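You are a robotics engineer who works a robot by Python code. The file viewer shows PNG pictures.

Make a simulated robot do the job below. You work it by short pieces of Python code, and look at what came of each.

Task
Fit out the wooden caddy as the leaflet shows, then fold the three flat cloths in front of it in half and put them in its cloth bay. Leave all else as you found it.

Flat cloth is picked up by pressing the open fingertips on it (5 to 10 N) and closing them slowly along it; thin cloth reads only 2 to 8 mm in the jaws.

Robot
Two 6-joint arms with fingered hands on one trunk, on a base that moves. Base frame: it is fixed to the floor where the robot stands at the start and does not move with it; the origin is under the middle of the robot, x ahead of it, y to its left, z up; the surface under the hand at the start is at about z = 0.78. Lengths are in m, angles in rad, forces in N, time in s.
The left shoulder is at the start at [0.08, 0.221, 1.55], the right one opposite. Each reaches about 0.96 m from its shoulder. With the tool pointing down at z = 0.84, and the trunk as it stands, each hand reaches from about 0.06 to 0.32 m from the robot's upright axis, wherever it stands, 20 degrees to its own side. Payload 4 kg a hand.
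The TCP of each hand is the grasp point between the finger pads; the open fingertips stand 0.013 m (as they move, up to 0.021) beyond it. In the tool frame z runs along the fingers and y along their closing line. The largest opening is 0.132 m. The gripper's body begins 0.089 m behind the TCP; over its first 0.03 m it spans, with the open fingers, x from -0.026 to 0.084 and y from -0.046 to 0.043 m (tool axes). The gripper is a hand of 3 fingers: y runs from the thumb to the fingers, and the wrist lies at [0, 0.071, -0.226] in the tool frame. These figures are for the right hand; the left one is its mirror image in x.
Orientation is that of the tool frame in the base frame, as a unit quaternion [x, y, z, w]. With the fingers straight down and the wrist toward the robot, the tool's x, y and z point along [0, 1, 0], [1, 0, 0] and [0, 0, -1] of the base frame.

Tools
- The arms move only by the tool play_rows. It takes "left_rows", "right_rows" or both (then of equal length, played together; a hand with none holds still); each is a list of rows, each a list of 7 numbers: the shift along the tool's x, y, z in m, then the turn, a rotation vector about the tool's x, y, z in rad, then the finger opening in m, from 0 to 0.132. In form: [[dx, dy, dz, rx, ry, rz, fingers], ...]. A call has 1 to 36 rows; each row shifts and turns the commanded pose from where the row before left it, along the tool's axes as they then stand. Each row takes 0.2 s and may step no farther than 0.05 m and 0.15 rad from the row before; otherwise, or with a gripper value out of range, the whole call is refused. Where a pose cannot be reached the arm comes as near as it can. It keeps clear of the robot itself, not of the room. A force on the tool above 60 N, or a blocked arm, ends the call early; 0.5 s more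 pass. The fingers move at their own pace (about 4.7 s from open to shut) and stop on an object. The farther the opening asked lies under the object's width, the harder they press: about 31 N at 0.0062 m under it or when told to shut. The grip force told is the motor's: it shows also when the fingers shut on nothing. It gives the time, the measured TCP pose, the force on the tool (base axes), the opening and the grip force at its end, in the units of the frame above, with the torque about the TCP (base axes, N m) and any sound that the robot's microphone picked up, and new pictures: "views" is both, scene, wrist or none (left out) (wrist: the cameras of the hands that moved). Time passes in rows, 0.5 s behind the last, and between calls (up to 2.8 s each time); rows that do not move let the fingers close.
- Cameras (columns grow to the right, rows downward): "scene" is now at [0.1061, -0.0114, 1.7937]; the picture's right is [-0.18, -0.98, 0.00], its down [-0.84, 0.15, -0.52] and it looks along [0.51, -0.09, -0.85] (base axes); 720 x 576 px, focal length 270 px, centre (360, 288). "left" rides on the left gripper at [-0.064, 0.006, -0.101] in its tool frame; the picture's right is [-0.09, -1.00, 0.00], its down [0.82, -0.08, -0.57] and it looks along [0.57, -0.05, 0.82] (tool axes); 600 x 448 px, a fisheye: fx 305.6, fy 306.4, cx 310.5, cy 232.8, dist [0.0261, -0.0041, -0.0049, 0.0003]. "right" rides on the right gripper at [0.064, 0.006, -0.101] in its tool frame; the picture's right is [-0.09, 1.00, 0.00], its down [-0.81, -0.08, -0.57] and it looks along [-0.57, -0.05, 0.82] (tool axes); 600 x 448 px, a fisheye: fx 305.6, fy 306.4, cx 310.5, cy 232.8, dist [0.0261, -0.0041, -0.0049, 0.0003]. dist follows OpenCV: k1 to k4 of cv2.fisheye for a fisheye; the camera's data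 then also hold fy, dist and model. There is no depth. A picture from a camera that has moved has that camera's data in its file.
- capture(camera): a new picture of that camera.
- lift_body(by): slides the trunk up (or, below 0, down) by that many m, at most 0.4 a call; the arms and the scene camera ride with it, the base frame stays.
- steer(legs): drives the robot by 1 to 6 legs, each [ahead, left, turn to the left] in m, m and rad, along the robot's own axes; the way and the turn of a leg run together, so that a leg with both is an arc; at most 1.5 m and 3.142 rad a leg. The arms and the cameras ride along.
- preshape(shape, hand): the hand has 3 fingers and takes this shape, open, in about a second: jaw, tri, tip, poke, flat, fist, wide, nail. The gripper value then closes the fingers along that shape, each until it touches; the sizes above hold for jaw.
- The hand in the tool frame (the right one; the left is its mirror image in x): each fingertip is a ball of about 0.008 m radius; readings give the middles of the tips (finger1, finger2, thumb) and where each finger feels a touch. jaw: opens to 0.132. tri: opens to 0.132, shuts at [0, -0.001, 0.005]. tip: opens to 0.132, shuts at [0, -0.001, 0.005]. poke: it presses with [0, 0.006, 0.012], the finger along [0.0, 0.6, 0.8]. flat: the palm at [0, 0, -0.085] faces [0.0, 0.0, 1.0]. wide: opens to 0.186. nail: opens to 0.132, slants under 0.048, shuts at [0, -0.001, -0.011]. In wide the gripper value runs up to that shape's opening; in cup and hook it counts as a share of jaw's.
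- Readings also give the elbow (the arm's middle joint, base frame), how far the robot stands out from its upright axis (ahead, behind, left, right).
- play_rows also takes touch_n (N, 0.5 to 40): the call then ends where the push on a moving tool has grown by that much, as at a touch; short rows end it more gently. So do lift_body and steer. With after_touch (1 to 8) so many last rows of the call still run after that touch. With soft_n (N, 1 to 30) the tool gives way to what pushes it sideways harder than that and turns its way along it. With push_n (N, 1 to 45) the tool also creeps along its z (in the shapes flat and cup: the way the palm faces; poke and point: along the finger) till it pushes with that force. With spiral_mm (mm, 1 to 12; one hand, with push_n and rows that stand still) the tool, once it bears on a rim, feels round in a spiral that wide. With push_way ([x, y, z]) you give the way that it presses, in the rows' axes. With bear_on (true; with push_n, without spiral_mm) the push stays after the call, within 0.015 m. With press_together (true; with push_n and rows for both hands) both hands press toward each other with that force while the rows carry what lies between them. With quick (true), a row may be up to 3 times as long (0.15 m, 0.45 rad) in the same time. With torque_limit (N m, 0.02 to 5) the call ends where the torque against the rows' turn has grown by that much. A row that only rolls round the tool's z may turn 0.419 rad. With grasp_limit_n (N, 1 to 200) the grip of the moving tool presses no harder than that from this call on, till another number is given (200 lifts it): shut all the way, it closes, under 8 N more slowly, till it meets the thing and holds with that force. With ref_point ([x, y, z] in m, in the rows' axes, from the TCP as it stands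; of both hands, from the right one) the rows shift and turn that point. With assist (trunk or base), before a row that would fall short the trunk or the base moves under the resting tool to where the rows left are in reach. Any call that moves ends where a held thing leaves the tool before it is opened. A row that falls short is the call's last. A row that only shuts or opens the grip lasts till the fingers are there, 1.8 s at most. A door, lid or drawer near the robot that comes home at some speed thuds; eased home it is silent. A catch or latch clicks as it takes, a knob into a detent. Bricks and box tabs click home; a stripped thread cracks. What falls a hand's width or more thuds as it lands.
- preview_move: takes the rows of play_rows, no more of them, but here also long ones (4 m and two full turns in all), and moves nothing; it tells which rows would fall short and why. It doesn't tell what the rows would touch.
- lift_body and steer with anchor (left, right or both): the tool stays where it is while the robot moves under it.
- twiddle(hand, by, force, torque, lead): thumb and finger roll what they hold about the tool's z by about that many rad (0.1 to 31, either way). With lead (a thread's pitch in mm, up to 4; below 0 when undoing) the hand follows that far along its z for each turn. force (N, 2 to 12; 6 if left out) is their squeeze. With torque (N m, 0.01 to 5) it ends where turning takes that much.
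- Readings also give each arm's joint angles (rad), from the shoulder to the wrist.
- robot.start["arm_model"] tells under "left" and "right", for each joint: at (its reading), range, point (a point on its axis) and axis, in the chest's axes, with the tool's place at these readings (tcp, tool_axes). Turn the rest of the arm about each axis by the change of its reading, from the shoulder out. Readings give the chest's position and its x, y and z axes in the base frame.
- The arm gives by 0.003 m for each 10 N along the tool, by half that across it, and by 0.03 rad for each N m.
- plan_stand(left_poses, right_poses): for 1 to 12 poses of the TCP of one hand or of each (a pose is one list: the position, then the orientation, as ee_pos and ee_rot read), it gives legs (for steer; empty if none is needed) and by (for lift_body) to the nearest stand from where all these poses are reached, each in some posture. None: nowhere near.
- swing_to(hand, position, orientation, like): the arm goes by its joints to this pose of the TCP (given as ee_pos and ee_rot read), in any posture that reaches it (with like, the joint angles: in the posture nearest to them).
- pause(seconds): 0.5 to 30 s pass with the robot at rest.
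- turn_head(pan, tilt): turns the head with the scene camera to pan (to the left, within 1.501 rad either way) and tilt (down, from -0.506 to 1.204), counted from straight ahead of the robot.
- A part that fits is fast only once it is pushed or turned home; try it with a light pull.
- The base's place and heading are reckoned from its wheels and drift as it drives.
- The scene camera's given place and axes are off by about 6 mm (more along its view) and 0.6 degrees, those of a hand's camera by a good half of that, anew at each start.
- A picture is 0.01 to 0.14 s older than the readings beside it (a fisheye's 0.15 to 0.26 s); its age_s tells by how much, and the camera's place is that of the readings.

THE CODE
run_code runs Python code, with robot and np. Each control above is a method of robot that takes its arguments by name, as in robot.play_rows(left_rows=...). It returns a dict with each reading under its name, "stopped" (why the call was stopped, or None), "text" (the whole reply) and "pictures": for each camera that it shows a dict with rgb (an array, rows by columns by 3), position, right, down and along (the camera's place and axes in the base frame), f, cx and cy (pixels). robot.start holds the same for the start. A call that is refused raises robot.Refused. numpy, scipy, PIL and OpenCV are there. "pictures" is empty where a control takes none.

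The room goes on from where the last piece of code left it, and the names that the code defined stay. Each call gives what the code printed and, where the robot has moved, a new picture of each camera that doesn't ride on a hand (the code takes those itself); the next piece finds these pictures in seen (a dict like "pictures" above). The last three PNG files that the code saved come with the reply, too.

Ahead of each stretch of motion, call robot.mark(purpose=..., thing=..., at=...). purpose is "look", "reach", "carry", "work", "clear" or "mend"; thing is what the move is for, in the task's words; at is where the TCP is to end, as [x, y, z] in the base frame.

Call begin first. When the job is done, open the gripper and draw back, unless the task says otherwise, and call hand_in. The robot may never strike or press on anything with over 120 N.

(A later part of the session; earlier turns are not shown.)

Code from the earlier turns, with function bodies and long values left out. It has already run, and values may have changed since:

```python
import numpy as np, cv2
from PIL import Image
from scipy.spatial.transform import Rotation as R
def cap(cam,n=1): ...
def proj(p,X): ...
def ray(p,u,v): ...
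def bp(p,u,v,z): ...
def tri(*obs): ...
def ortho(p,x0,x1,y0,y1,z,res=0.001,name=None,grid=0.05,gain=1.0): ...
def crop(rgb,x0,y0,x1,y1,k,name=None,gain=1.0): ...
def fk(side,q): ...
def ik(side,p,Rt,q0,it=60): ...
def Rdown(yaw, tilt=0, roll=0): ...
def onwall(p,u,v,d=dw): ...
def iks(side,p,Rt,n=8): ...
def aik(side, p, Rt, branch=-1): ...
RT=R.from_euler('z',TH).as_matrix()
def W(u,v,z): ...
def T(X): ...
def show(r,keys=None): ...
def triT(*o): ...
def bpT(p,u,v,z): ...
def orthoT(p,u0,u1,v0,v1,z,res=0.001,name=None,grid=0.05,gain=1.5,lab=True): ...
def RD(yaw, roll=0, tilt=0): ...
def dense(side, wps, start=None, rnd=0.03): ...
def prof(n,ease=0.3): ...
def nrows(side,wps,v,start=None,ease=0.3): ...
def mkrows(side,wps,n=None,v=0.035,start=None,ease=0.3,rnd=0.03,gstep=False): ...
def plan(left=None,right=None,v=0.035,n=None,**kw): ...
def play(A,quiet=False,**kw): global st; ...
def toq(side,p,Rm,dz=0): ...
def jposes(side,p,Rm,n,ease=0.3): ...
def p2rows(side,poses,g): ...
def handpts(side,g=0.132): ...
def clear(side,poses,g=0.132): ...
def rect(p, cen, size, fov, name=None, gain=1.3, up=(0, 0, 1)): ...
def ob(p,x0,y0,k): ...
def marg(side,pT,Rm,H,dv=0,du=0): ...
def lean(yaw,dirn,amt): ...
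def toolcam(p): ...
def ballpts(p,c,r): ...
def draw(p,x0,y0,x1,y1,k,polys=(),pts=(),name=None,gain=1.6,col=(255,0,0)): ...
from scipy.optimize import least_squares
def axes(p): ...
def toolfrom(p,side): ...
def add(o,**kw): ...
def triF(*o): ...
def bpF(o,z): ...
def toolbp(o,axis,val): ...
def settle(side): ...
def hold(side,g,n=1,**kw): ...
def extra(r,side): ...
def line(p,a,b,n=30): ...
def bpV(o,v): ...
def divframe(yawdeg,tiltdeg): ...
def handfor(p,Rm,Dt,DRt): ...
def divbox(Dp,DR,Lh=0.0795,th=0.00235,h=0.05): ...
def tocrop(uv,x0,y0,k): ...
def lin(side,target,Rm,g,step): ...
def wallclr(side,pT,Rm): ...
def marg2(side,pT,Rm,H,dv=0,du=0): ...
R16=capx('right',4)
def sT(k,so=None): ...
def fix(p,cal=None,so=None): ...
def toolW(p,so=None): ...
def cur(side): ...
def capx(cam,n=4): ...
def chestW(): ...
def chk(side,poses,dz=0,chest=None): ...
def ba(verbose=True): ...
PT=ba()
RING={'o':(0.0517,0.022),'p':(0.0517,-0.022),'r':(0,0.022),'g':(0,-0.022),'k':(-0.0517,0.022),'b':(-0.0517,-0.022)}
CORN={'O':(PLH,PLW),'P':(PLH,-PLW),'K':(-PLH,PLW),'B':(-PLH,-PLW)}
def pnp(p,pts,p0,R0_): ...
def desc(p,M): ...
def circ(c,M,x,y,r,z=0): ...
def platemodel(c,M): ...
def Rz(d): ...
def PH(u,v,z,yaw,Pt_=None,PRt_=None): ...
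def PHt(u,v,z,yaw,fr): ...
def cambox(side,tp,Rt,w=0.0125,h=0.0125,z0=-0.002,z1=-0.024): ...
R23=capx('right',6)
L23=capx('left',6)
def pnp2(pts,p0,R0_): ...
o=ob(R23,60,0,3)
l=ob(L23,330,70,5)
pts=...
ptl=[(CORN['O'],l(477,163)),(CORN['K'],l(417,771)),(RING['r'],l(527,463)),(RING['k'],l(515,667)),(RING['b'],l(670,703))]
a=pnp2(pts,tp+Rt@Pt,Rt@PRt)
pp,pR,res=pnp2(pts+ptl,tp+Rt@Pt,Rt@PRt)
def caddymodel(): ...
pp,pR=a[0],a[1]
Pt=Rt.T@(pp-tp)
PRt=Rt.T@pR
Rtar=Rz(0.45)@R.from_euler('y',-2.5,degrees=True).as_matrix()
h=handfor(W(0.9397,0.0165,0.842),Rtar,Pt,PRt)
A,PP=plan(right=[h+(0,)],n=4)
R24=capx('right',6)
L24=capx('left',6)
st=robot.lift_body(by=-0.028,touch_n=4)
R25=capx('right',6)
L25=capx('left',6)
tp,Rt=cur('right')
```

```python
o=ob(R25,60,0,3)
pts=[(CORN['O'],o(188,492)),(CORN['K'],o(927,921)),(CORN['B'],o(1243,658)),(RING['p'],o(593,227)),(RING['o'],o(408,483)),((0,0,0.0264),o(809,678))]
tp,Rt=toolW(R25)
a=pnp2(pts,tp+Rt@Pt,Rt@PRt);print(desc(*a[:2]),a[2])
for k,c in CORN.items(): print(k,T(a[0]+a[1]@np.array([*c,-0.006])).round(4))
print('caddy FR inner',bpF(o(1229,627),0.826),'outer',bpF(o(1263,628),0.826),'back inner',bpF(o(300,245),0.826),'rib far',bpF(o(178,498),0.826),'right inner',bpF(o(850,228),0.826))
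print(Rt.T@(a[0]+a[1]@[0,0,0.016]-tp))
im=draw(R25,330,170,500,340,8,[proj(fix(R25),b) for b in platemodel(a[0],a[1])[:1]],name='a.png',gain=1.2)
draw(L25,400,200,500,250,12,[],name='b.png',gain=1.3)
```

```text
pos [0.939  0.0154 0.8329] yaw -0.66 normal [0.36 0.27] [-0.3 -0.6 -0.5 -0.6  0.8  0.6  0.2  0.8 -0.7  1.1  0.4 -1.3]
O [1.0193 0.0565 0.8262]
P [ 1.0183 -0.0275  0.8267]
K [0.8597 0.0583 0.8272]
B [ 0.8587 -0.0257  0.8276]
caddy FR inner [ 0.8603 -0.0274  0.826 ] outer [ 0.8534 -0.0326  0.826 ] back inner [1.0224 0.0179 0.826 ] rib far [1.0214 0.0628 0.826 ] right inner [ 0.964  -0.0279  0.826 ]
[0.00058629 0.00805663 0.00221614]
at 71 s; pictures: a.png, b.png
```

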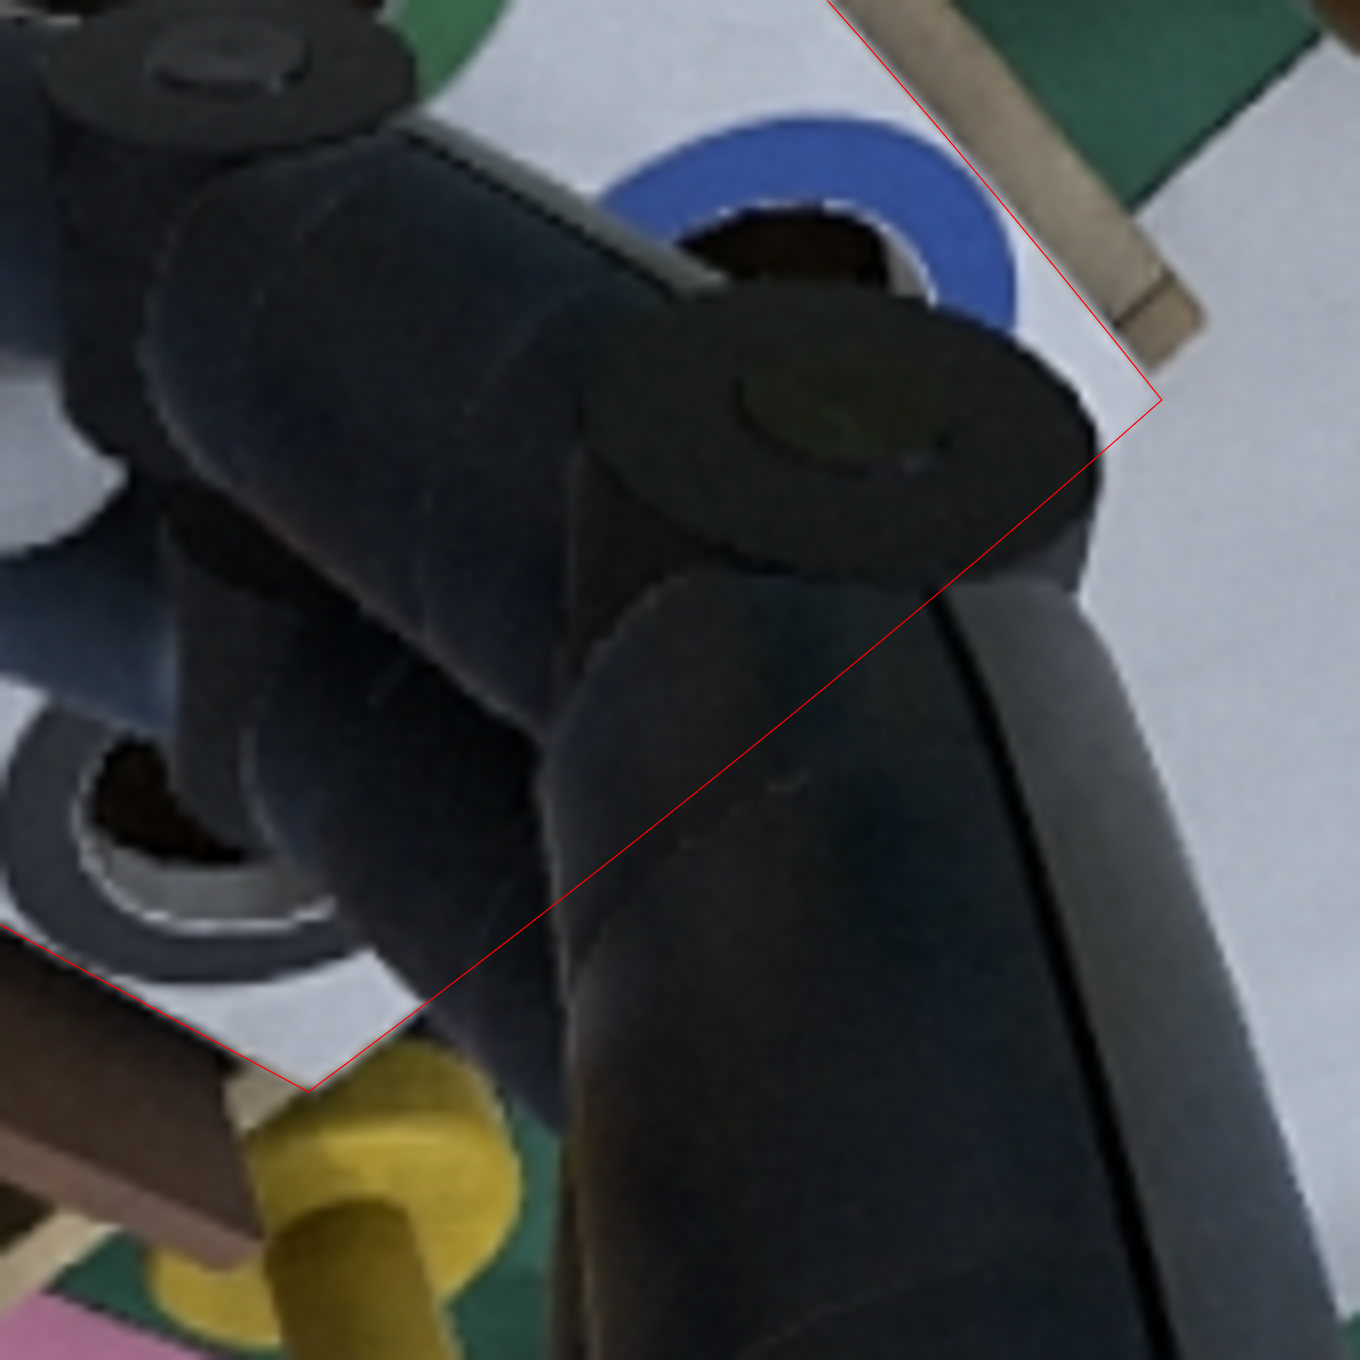

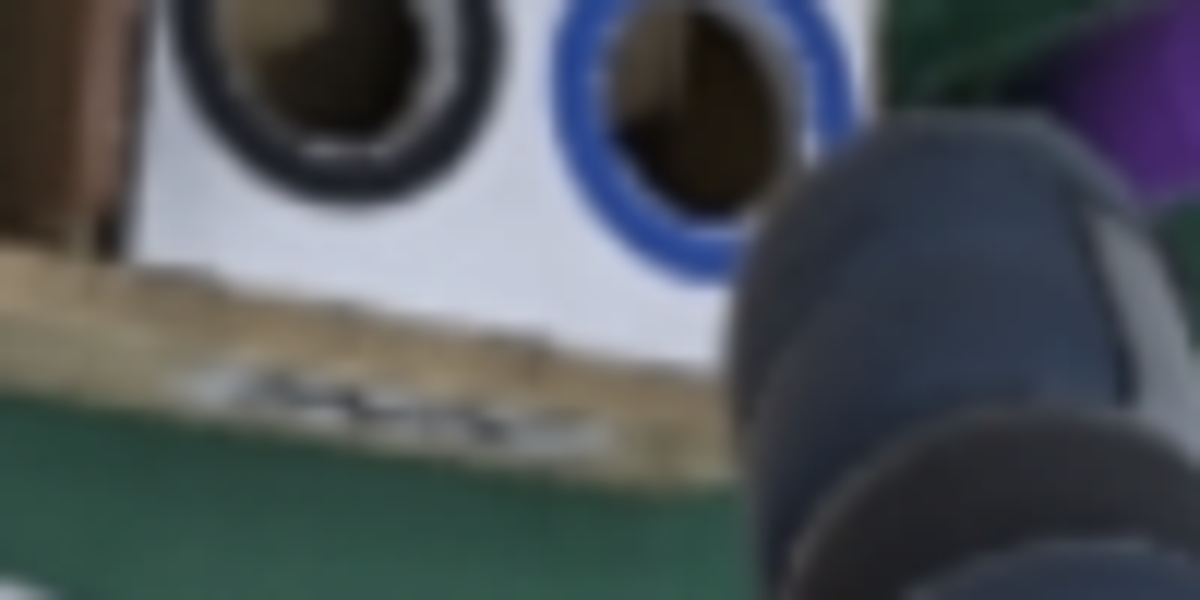

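```python
def orthoF(p,u0,u1,v0,v1,z,res,polys=(),name=None,gain=1.6,grid=0.01,col=(255,0,0)):
    im=orthoT(fix(p),u0,u1,v0,v1,z,res,None,grid,gain).copy()
    for P_ in polys:
        Q=np.array(P_)@RT;q=(np.stack([(v1-Q[:,1])/res,(u1-Q[:,0])/res],1)*16).astype(np.int32);cv2.polylines(im,[q],False,col,1,cv2.LINE_AA,4)
    if name: Image.fromarray(im).save(name)
    return im
orthoF(R25,0.84,1.04,-0.045,0.085,0.827,0.00015,platemodel(a[0],a[1])[:1],'a.png',gain=1.8,grid=0.01)
orthoF(R16,0.84,1.04,-0.045,0.085,0.827,0.0002,[],'b.png',gain=1.8,grid=0.01)
```

```text
at 71 s; pictures: a.png, b.png
```

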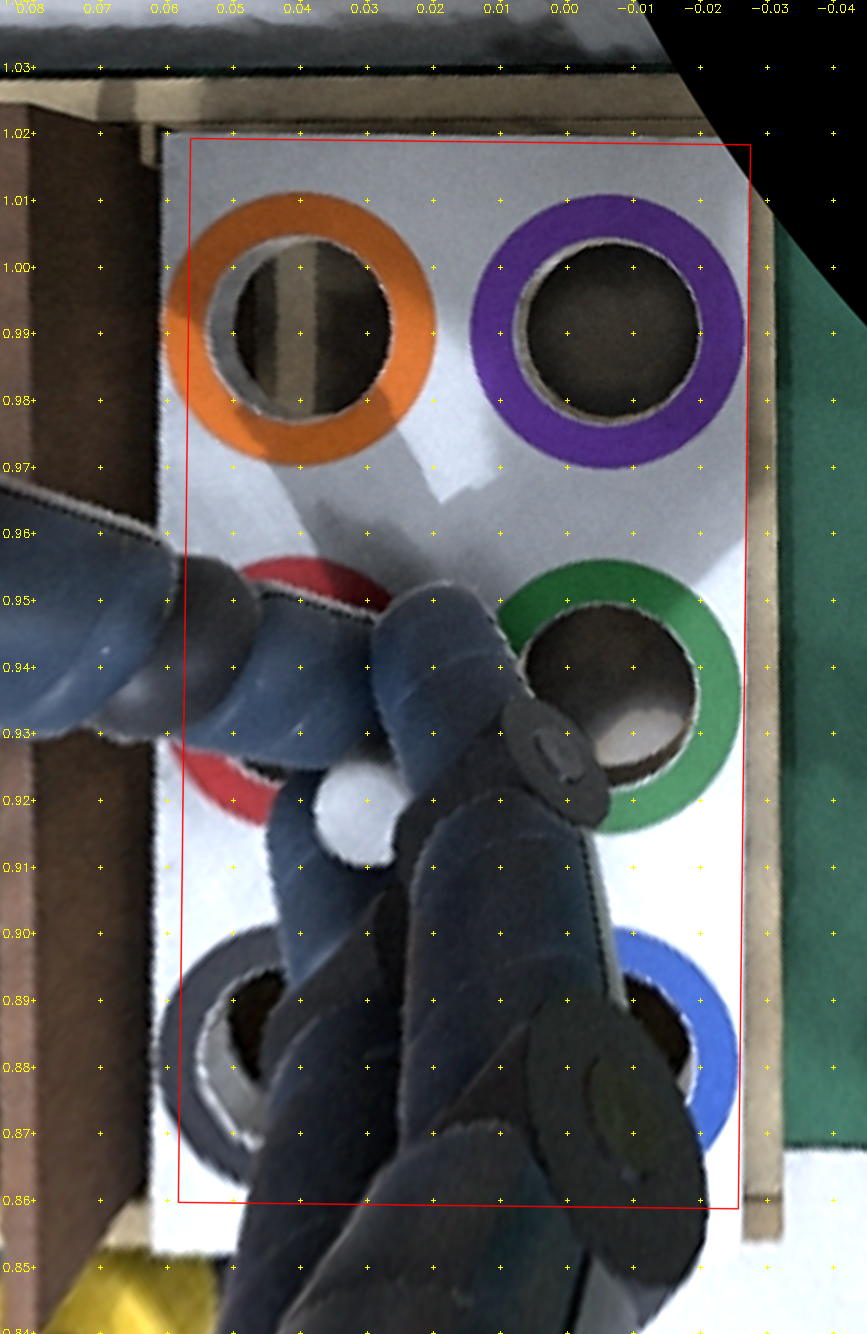

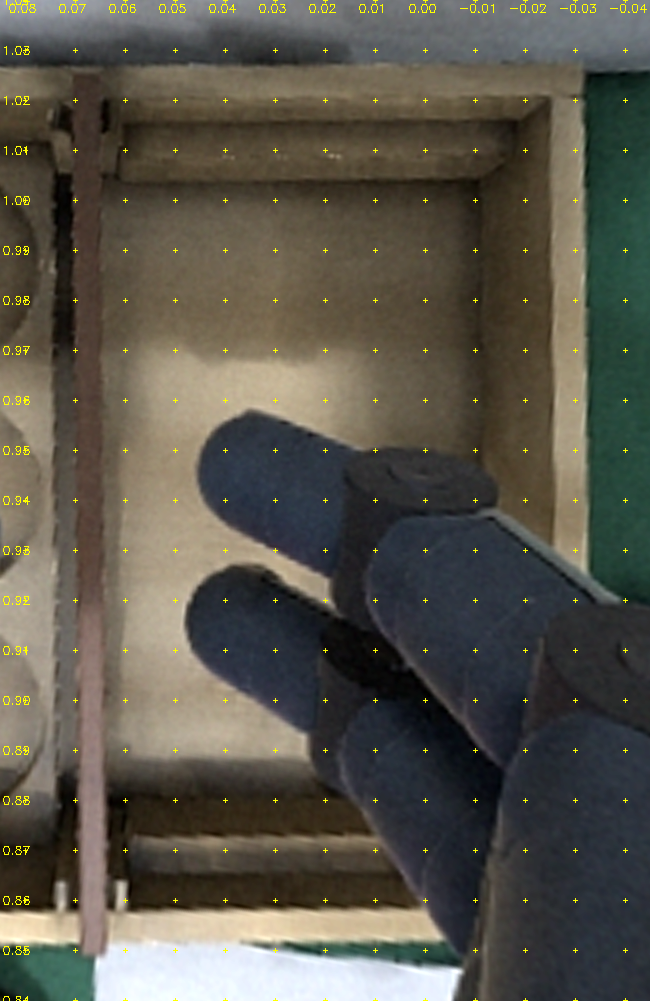

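```python
tp,Rt=toolW(R25);Pt=Rt.T@(a[0]-tp);PRt=Rt.T@a[1]
Rtar=Rz(0.5)@R.from_euler('y',-0.6,degrees=True).as_matrix()
h=handfor(W(0.9413,0.0176,0.835),Rtar,Pt,PRt)
robot.mark(purpose='carry',thing='ring plate',at=(h[0]-[0,0,0.014]).tolist())
A,PP=plan(right=[h+(0,)],n=3);play(A);extra(st,'right')
R26=capx('right',6);tp,Rt=cur('right');print(desc(tp+Rt@Pt,Rt@PRt))
draw(R26,60,0,540,400,3,[proj(fix(R26),b) for b in platemodel(tp+Rt@Pt,Rt@PRt)],name='a.png',gain=1.7)
orthoF(R26,0.84,1.04,-0.045,0.085,0.827,0.00018,platemodel(tp+Rt@Pt,Rt@PRt)[:1],'b.png',gain=1.8,grid=0.01)
```

```text
right rows 3 min margin 0.23 at 0 end 0.25 [-0.47  0.97  0.    0.46  0.29 -0.88  2.68]
stopped: None t 72.2
left T [0.8012 0.1802 1.0592] F [-0.2, 0.3, -3.9] Tq [-0.02, -0.45, -0.08] w 0.132 gf 0.1 q [0.349, 0.152, 0.0, 2.316, 0.892, -1.813, 1.555]
right T [0.9438 0.0215 0.8531] F [0.3, 0.4, -1.5] Tq [-0.06, 0.05, -0.01] w 0.002 gf 14.4 q [-0.471, 0.918, 0.0, 0.571, 0.271, -0.935, 2.709]
base [0.2518, -0.0764, 0.094] chest [0.2575, -0.0779, 1.3494]
right_touch [[0.0061, 0.0054, 0.0002], [-0.0053, 0.0101, 0.0022], [0.0013, 0.0022, 0.0025]]
right joints allow a turn about the tool's z of [0.175, -0.175]
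['right_touch: [[0.0061, 0.0054, 0.0002], [-0.0053, 0.0101, 0.0022], [0.0013, 0.0022, 0.0025]]', "right joints allow a turn about the tool's z of: [0.175, -0.175]"] [[0.0123, 0.0031, 0.0023], [-0.012, 0.0078, 0.0033], [-0.0001, -0.0028, 0.0005]]
pos [0.9406 0.0176 0.8354] yaw 0.27 normal [-0.62  0.01]
at 72 s; pictures: scene, a.png, b.png
```

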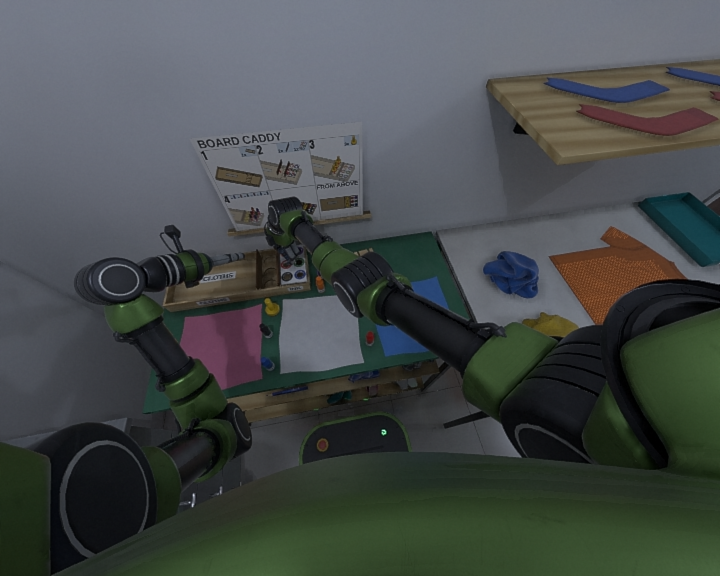

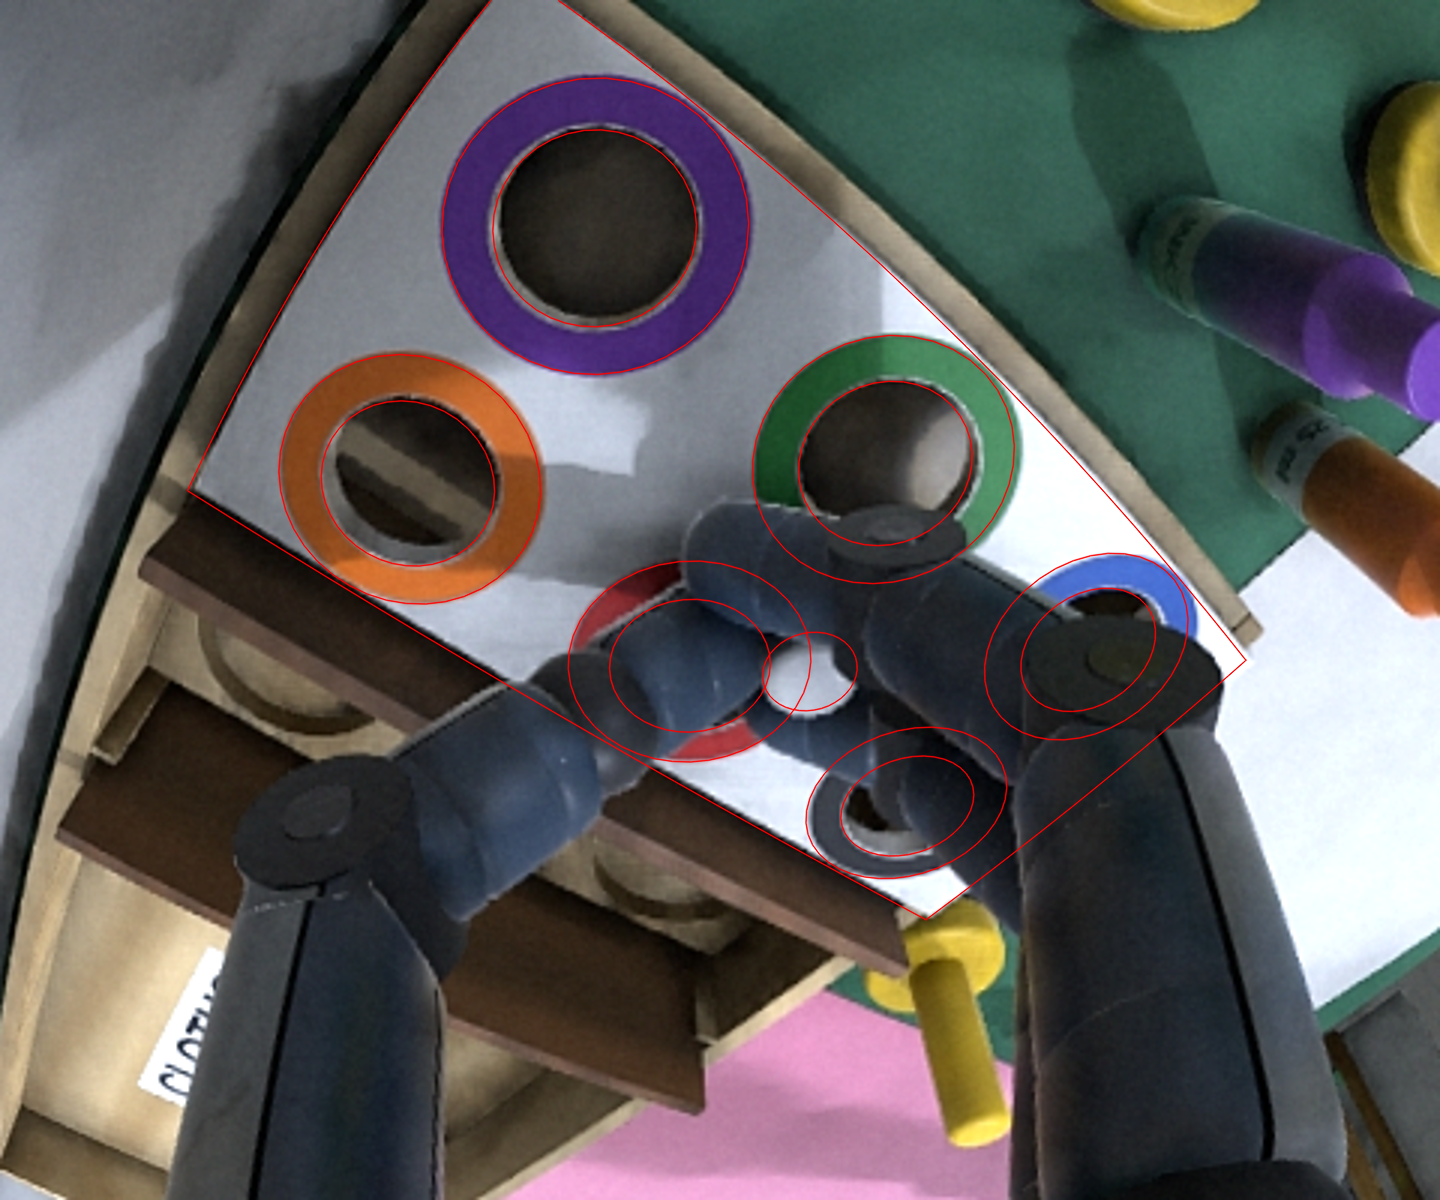

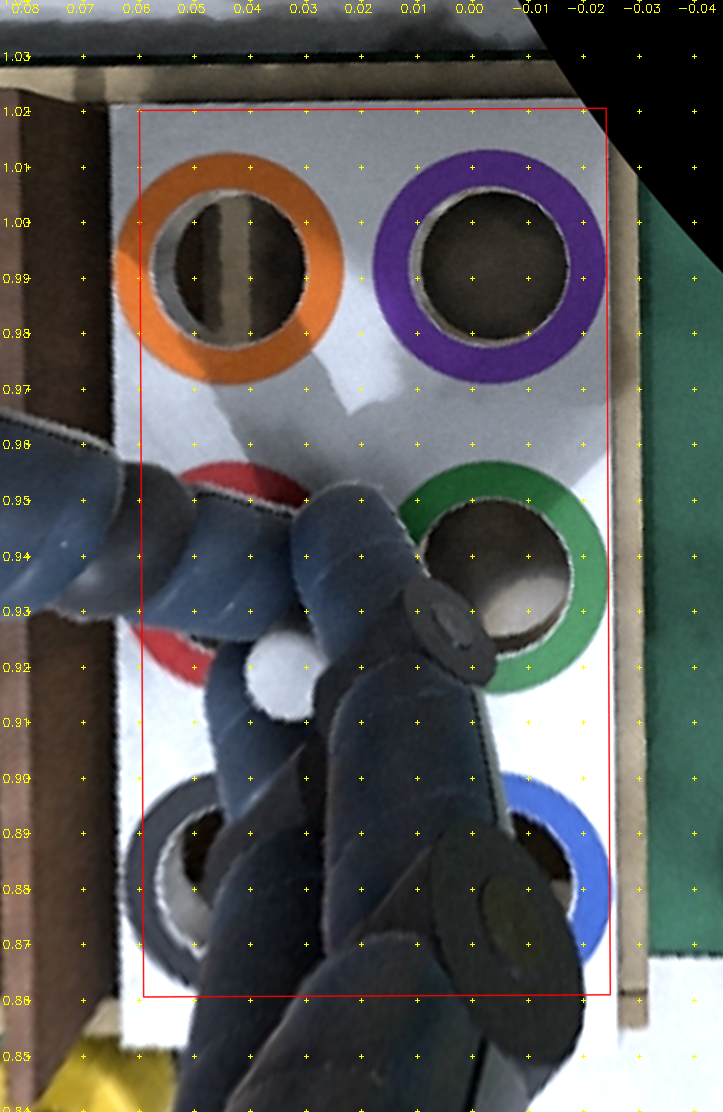

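```python
tp,Rt=toolW(R26);c=tp+Rt@Pt;M=Rt@PRt
Rtar=R.from_euler('z',0.45,degrees=True).as_matrix()@M
c2=c+W(0.0015,0.0012,-0.0005)
h1=handfor(c2,Rtar,Pt,PRt);h2=(h1[0]-[0,0,0.018],h1[1])
r1_=mkrows('right',[h1+(0,)],n=2,start=(tp,Rt))[0];r2_=mkrows('right',[h2+(0,)],n=6,ease=1e-6,start=h1)[0]
A={'right_rows':r1_+r2_}
t=robot.preview_move(**A)['text'];print(t)
if t.startswith('every'):
    play(A,touch_n=3.5);extra(st,'right')
R27=capx('right',6);L27=capx('left',4);tp,Rt=cur('right');print(desc(tp+Rt@Pt,Rt@PRt))
draw(R27,60,0,540,400,3,[proj(fix(R27),b) for b in platemodel(tp+Rt@Pt,Rt@PRt)[:1]],name='a.png',gain=1.7)
draw(L27,390,70,530,250,6,[],name='b.png',gain=1.5)
```

```text
every row is in reach
right fingertips at the last pose, as now bent (base frame): [[0.947, 0.097, 0.833], [0.925, 0.107, 0.832], [0.941, 0.109, 0.834]]
stopped: stopped in row 6 (right hand): the force on the tool changed by as much as was asked; the commanded pose now lies on the row's line, as far along as the tool got t 73.9
left T [0.8014 0.18   1.0591] F [-0.9, -0.1, -3.3] Tq [0.02, -0.47, -0.02] w 0.132 gf 0.1 q [0.347, 0.154, 0.0, 2.314, 0.892, -1.813, 1.555]
right T [0.9455 0.0229 0.848 ] F [-1.5, 0.7, -0.2] Tq [-0.08, 0.08, -0.01] w 0.0015 gf 14.0 q [-0.471, 0.949, 0.0, 0.494, 0.283, -0.895, 2.684]
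base [0.2518, -0.0764, 0.094] chest [0.2574, -0.078, 1.3494]
right_touch [None, [-0.0061, 0.0103, 0.0012], [0.0034, 0.002, 0.0025]]
right joints allow a turn about the tool's z of [0.175, -0.175]
stopped in row 6 (right hand) the force on the tool changed by as much as was asked; the commanded pose now lies on the row's line, as far along as the tool got
['right_touch: [-, [-0.0061, 0.0103, 0.0012], [0.0034, 0.002, 0.0025]]', "right joints allow a turn about the tool's z of: [0.175, -0.175]"] [[0.0123, 0.0028, 0.0027], [-0.012, 0.0078, 0.0033], [-0.0001, -0.0028, 0.0005]]
pos [0.9423 0.019  0.8305] yaw 0.83 normal [-0.63  0.14]
at 74 s; pictures: scene, a.png, b.png
```

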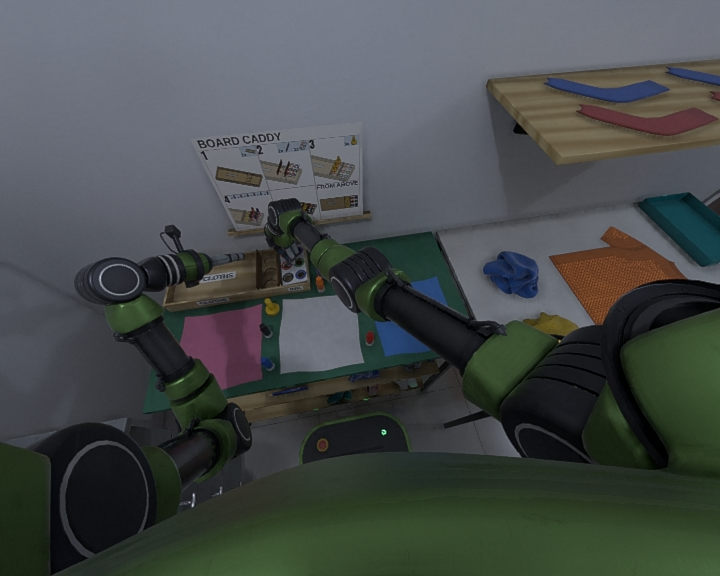

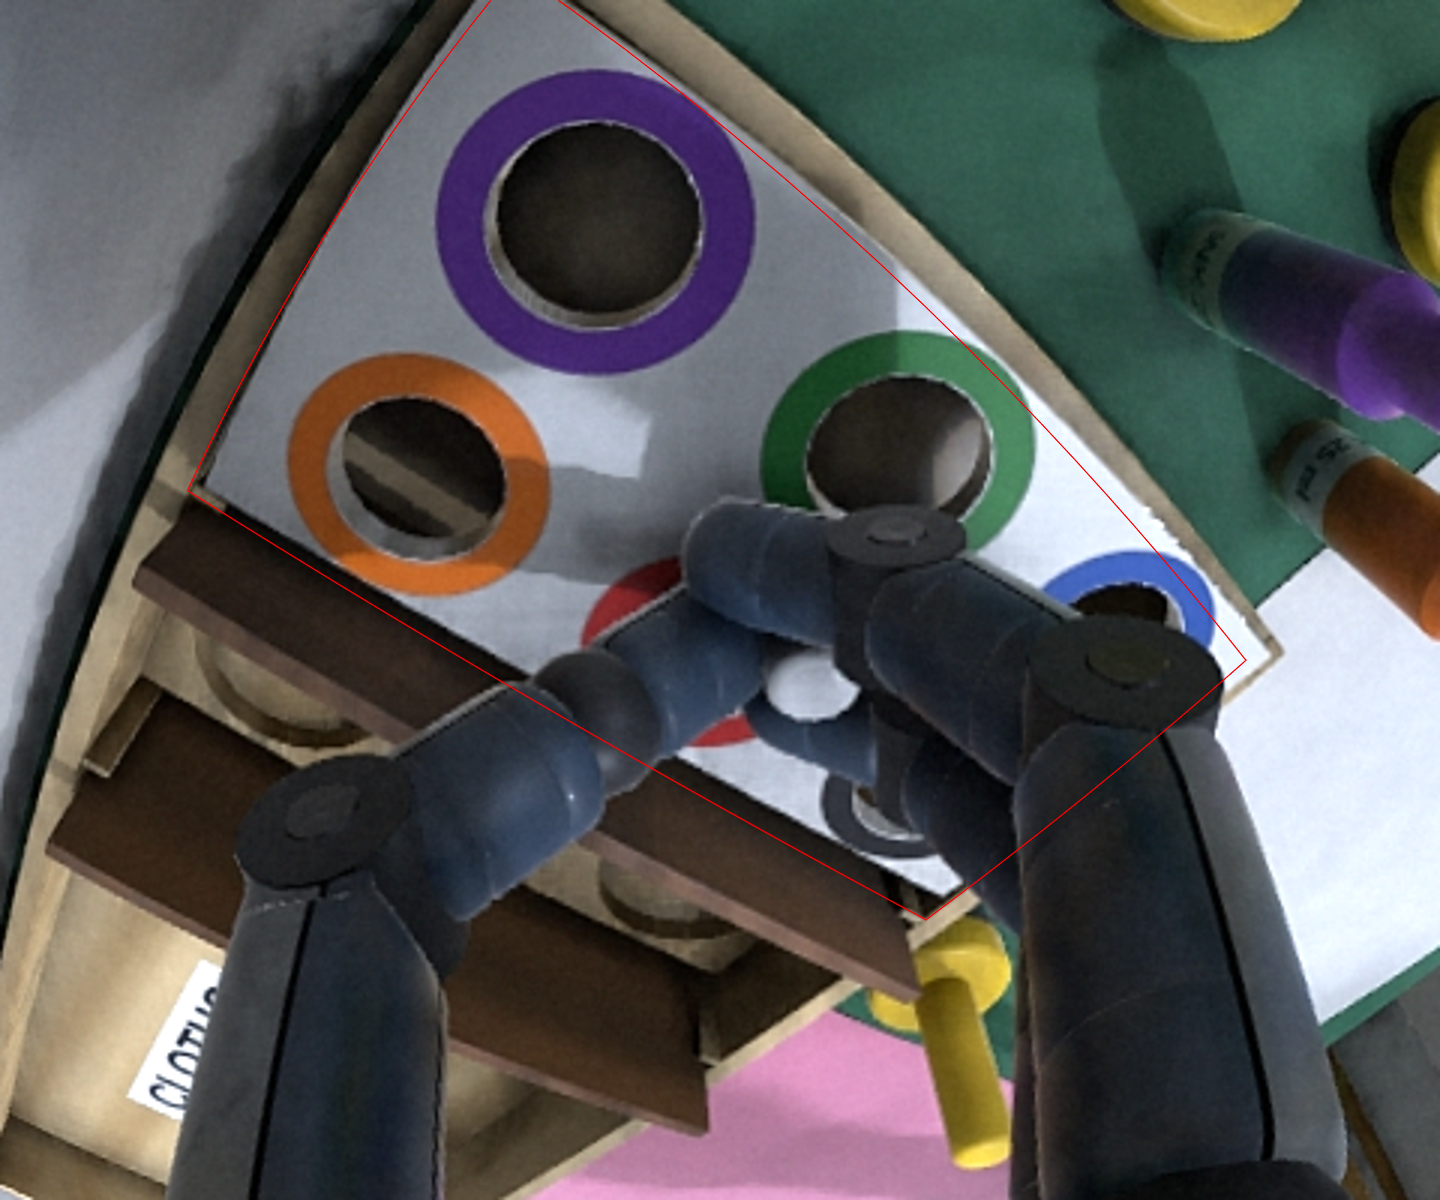

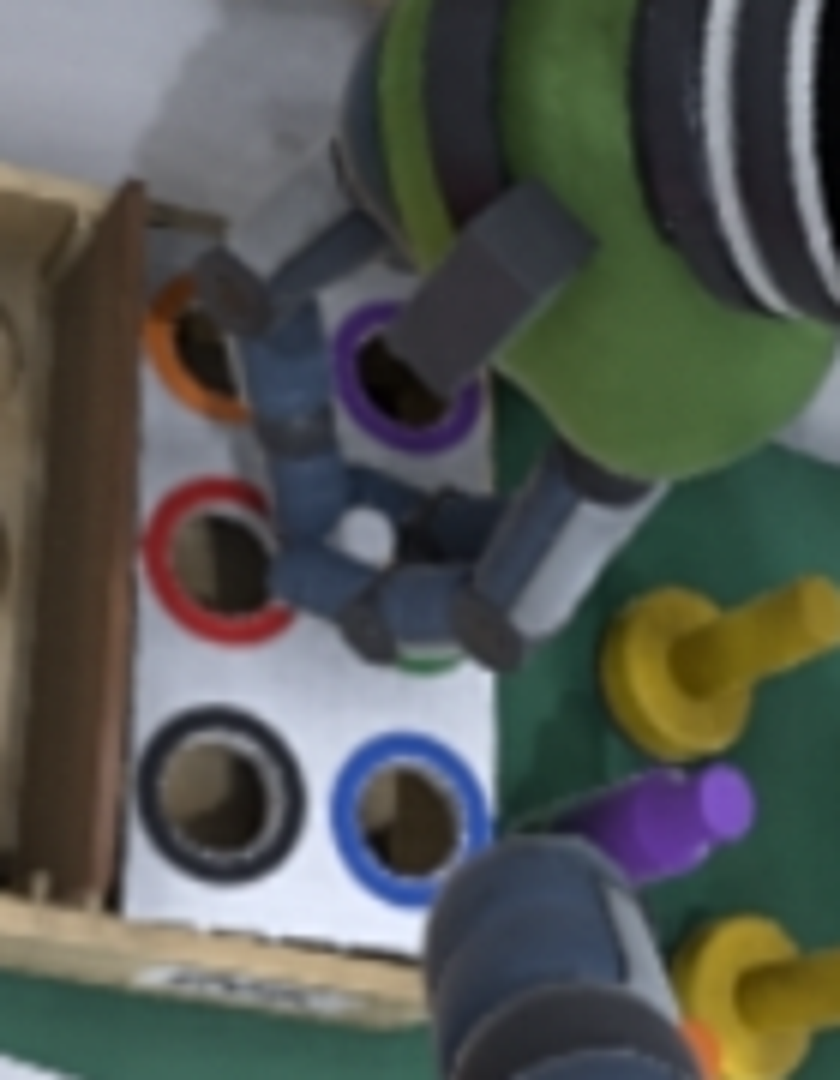

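```python
o=ob(R27,60,0,3)
pts=[(CORN['O'],o(203,483)),(CORN['K'],o(947,897)),(CORN['B'],o(1270,653)),(RING['p'],o(596,224)),(RING['o'],o(419,477)),((0,0,0.0264),o(812,683))]
tp,Rt=toolW(R27)
a=pnp2(pts,tp+Rt@Pt,Rt@PRt);print(desc(*a[:2]),a[2])
for k,c in CORN.items(): print(k,T(a[0]+a[1]@np.array([*c,-0.006])).round(4))
print('post in tool',Rt.T@(a[0]+a[1]@[0,0,0.016]-tp))
orthoF(R27,0.84,1.04,-0.045,0.085,0.827,0.00015,platemodel(a[0]-a[1][:,2]*0.006,a[1])[:1],'a.png',gain=1.8,grid=0.01)
draw(R27,60,0,540,400,3,[proj(fix(R27),b) for b in platemodel(a[0],a[1])],name='b.png',gain=1.7)
```

```text
pos [0.942  0.0164 0.8313] yaw 2.38 normal [-1.14  5.66] [ 0.2  0.2 -1.5 -0.5  1.2  0.7 -0.1  0.2 -0.6  0.9  0.6 -1.4]
O [1.0202 0.0609 0.8224]
P [ 1.0235 -0.0226  0.8307]
K [0.8608 0.0543 0.8198]
B [ 0.8641 -0.0293  0.8282]
post in tool [0.00099963 0.00914697 0.00157887]
at 74 s; pictures: a.png, b.png
```

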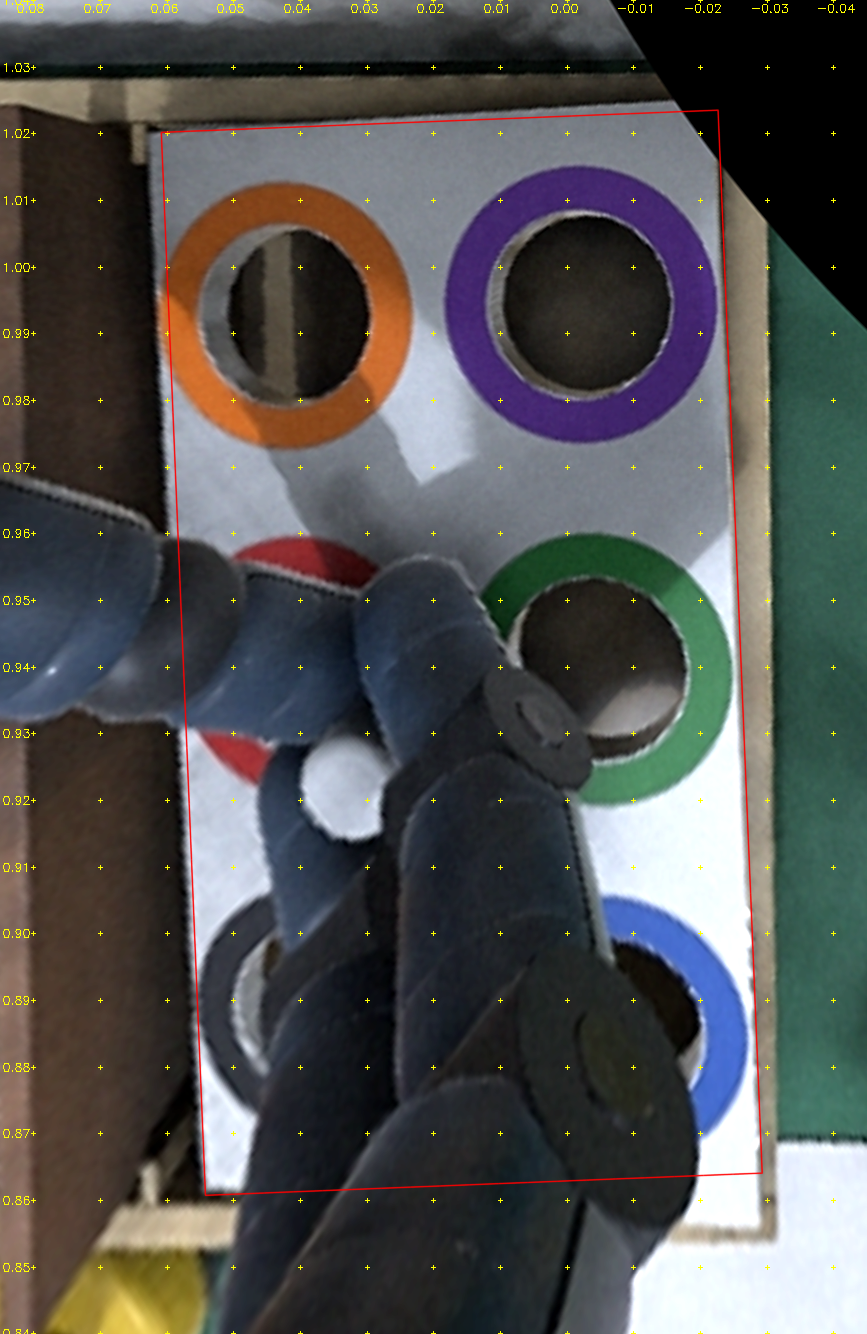

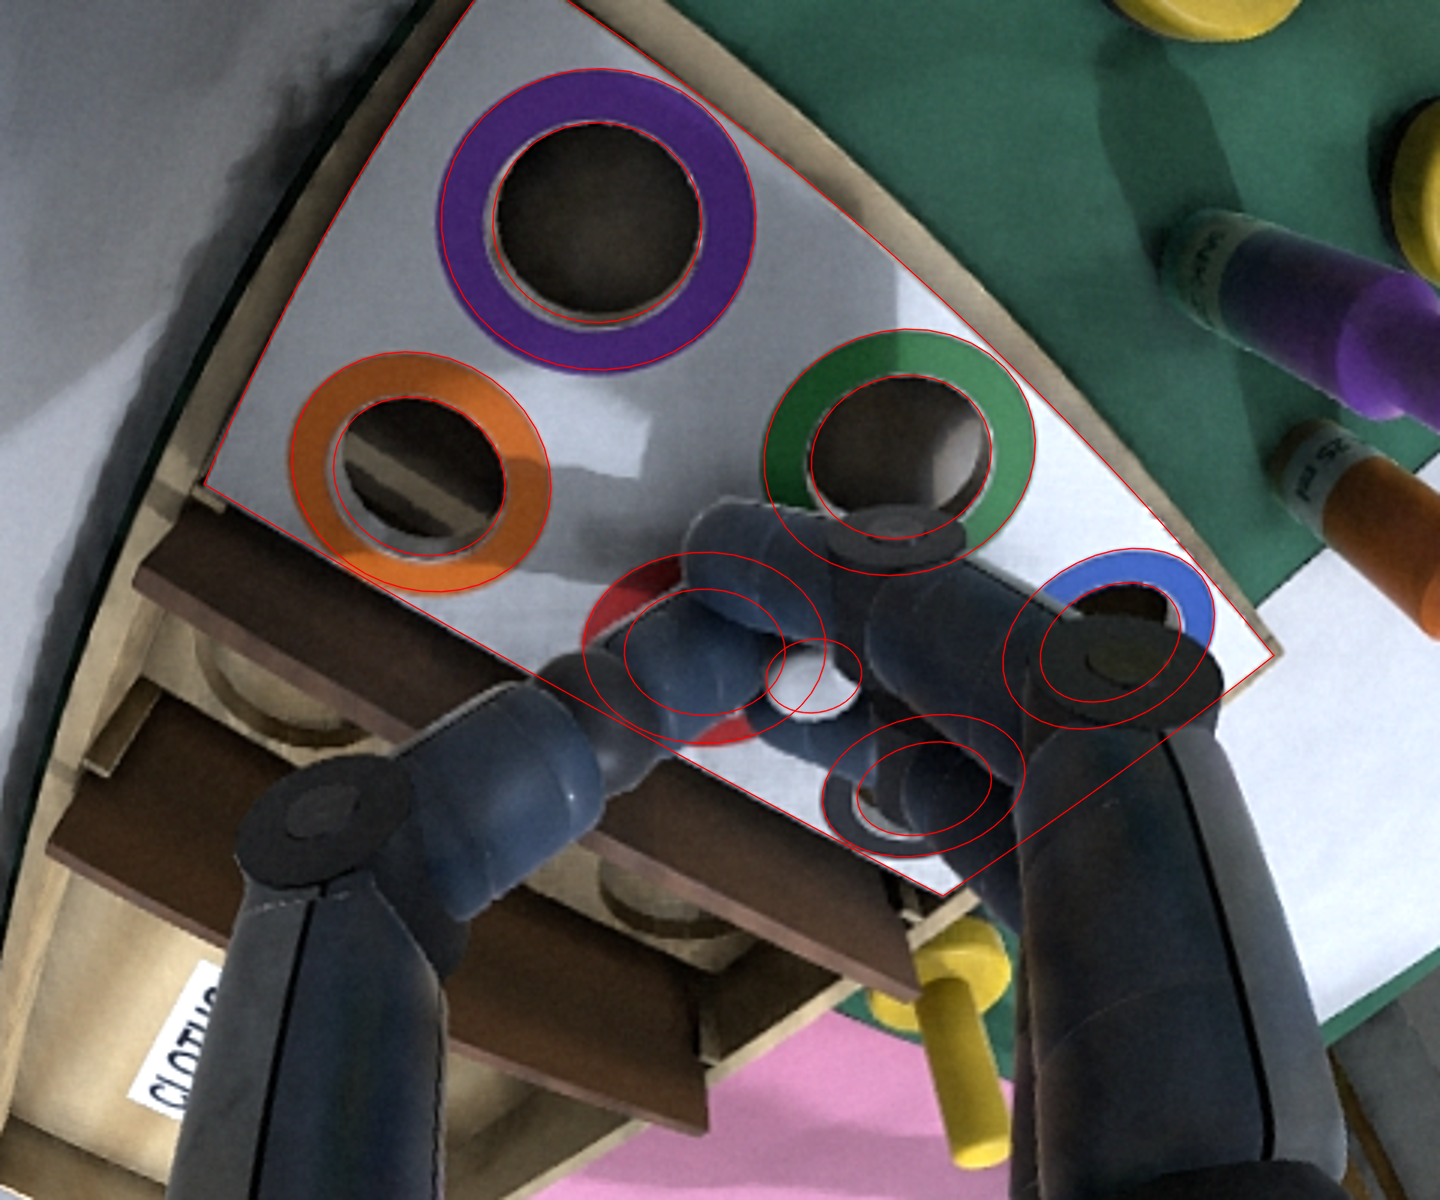

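```python
tp,Rt=toolW(R27);post=a[0]+a[1]@[0,0,0.016]
Q=R.from_euler('z',-2.4,degrees=True).as_matrix()
hp=post+Q@(tp-post)+W(-0.0007,0.003,0.0005);hR=Q@Rt
robot.mark(purpose='mend',thing='ring plate',at=hp.tolist())
A,PP=plan(right=[(hp,hR,0)],n=4);play(A);extra(st,'right')
R28=capx('right',6);tp,Rt=cur('right')
draw(R28,60,0,540,400,3,[],name='a.png',gain=1.7)
orthoF(R28,0.84,1.04,-0.045,0.085,0.827,0.00018,[],'b.png',gain=1.8,grid=0.01)
```

```text
right rows 4 min margin 0.13 at 0 end 0.14 [-0.48  1.02  0.    0.35  0.27 -0.8   2.71]
stopped: None t 75.1
left T [0.8013 0.1802 1.0591] F [-0.4, -0.6, -3.2] Tq [0.08, -0.4, 0.02] w 0.132 gf 0.1 q [0.349, 0.152, 0.0, 2.316, 0.892, -1.813, 1.555]
right T [0.9454 0.0255 0.8486] F [0.4, 0.6, -0.8] Tq [-0.09, 0.07, 0.0] w 0.0015 gf 13.8 q [-0.476, 0.942, 0.0, 0.51, 0.262, -0.89, 2.733]
base [0.2519, -0.0764, 0.094] chest [0.2576, -0.0778, 1.3494]
right_touch [None, [-0.006, 0.0097, 0.0014], [0.003, 0.0016, 0.0012]]
right joints allow a turn about the tool's z of [0.175, -0.175]
['right_touch: [-, [-0.006, 0.0097, 0.0014], [0.003, 0.0016, 0.0012]]', "right joints allow a turn about the tool's z of: [0.175, -0.175]"] [[0.0123, 0.0028, 0.0027], [-0.012, 0.0078, 0.0033], [-0.0001, -0.0028, 0.0005]]
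at 75 s; pictures: scene, a.png, b.png
```

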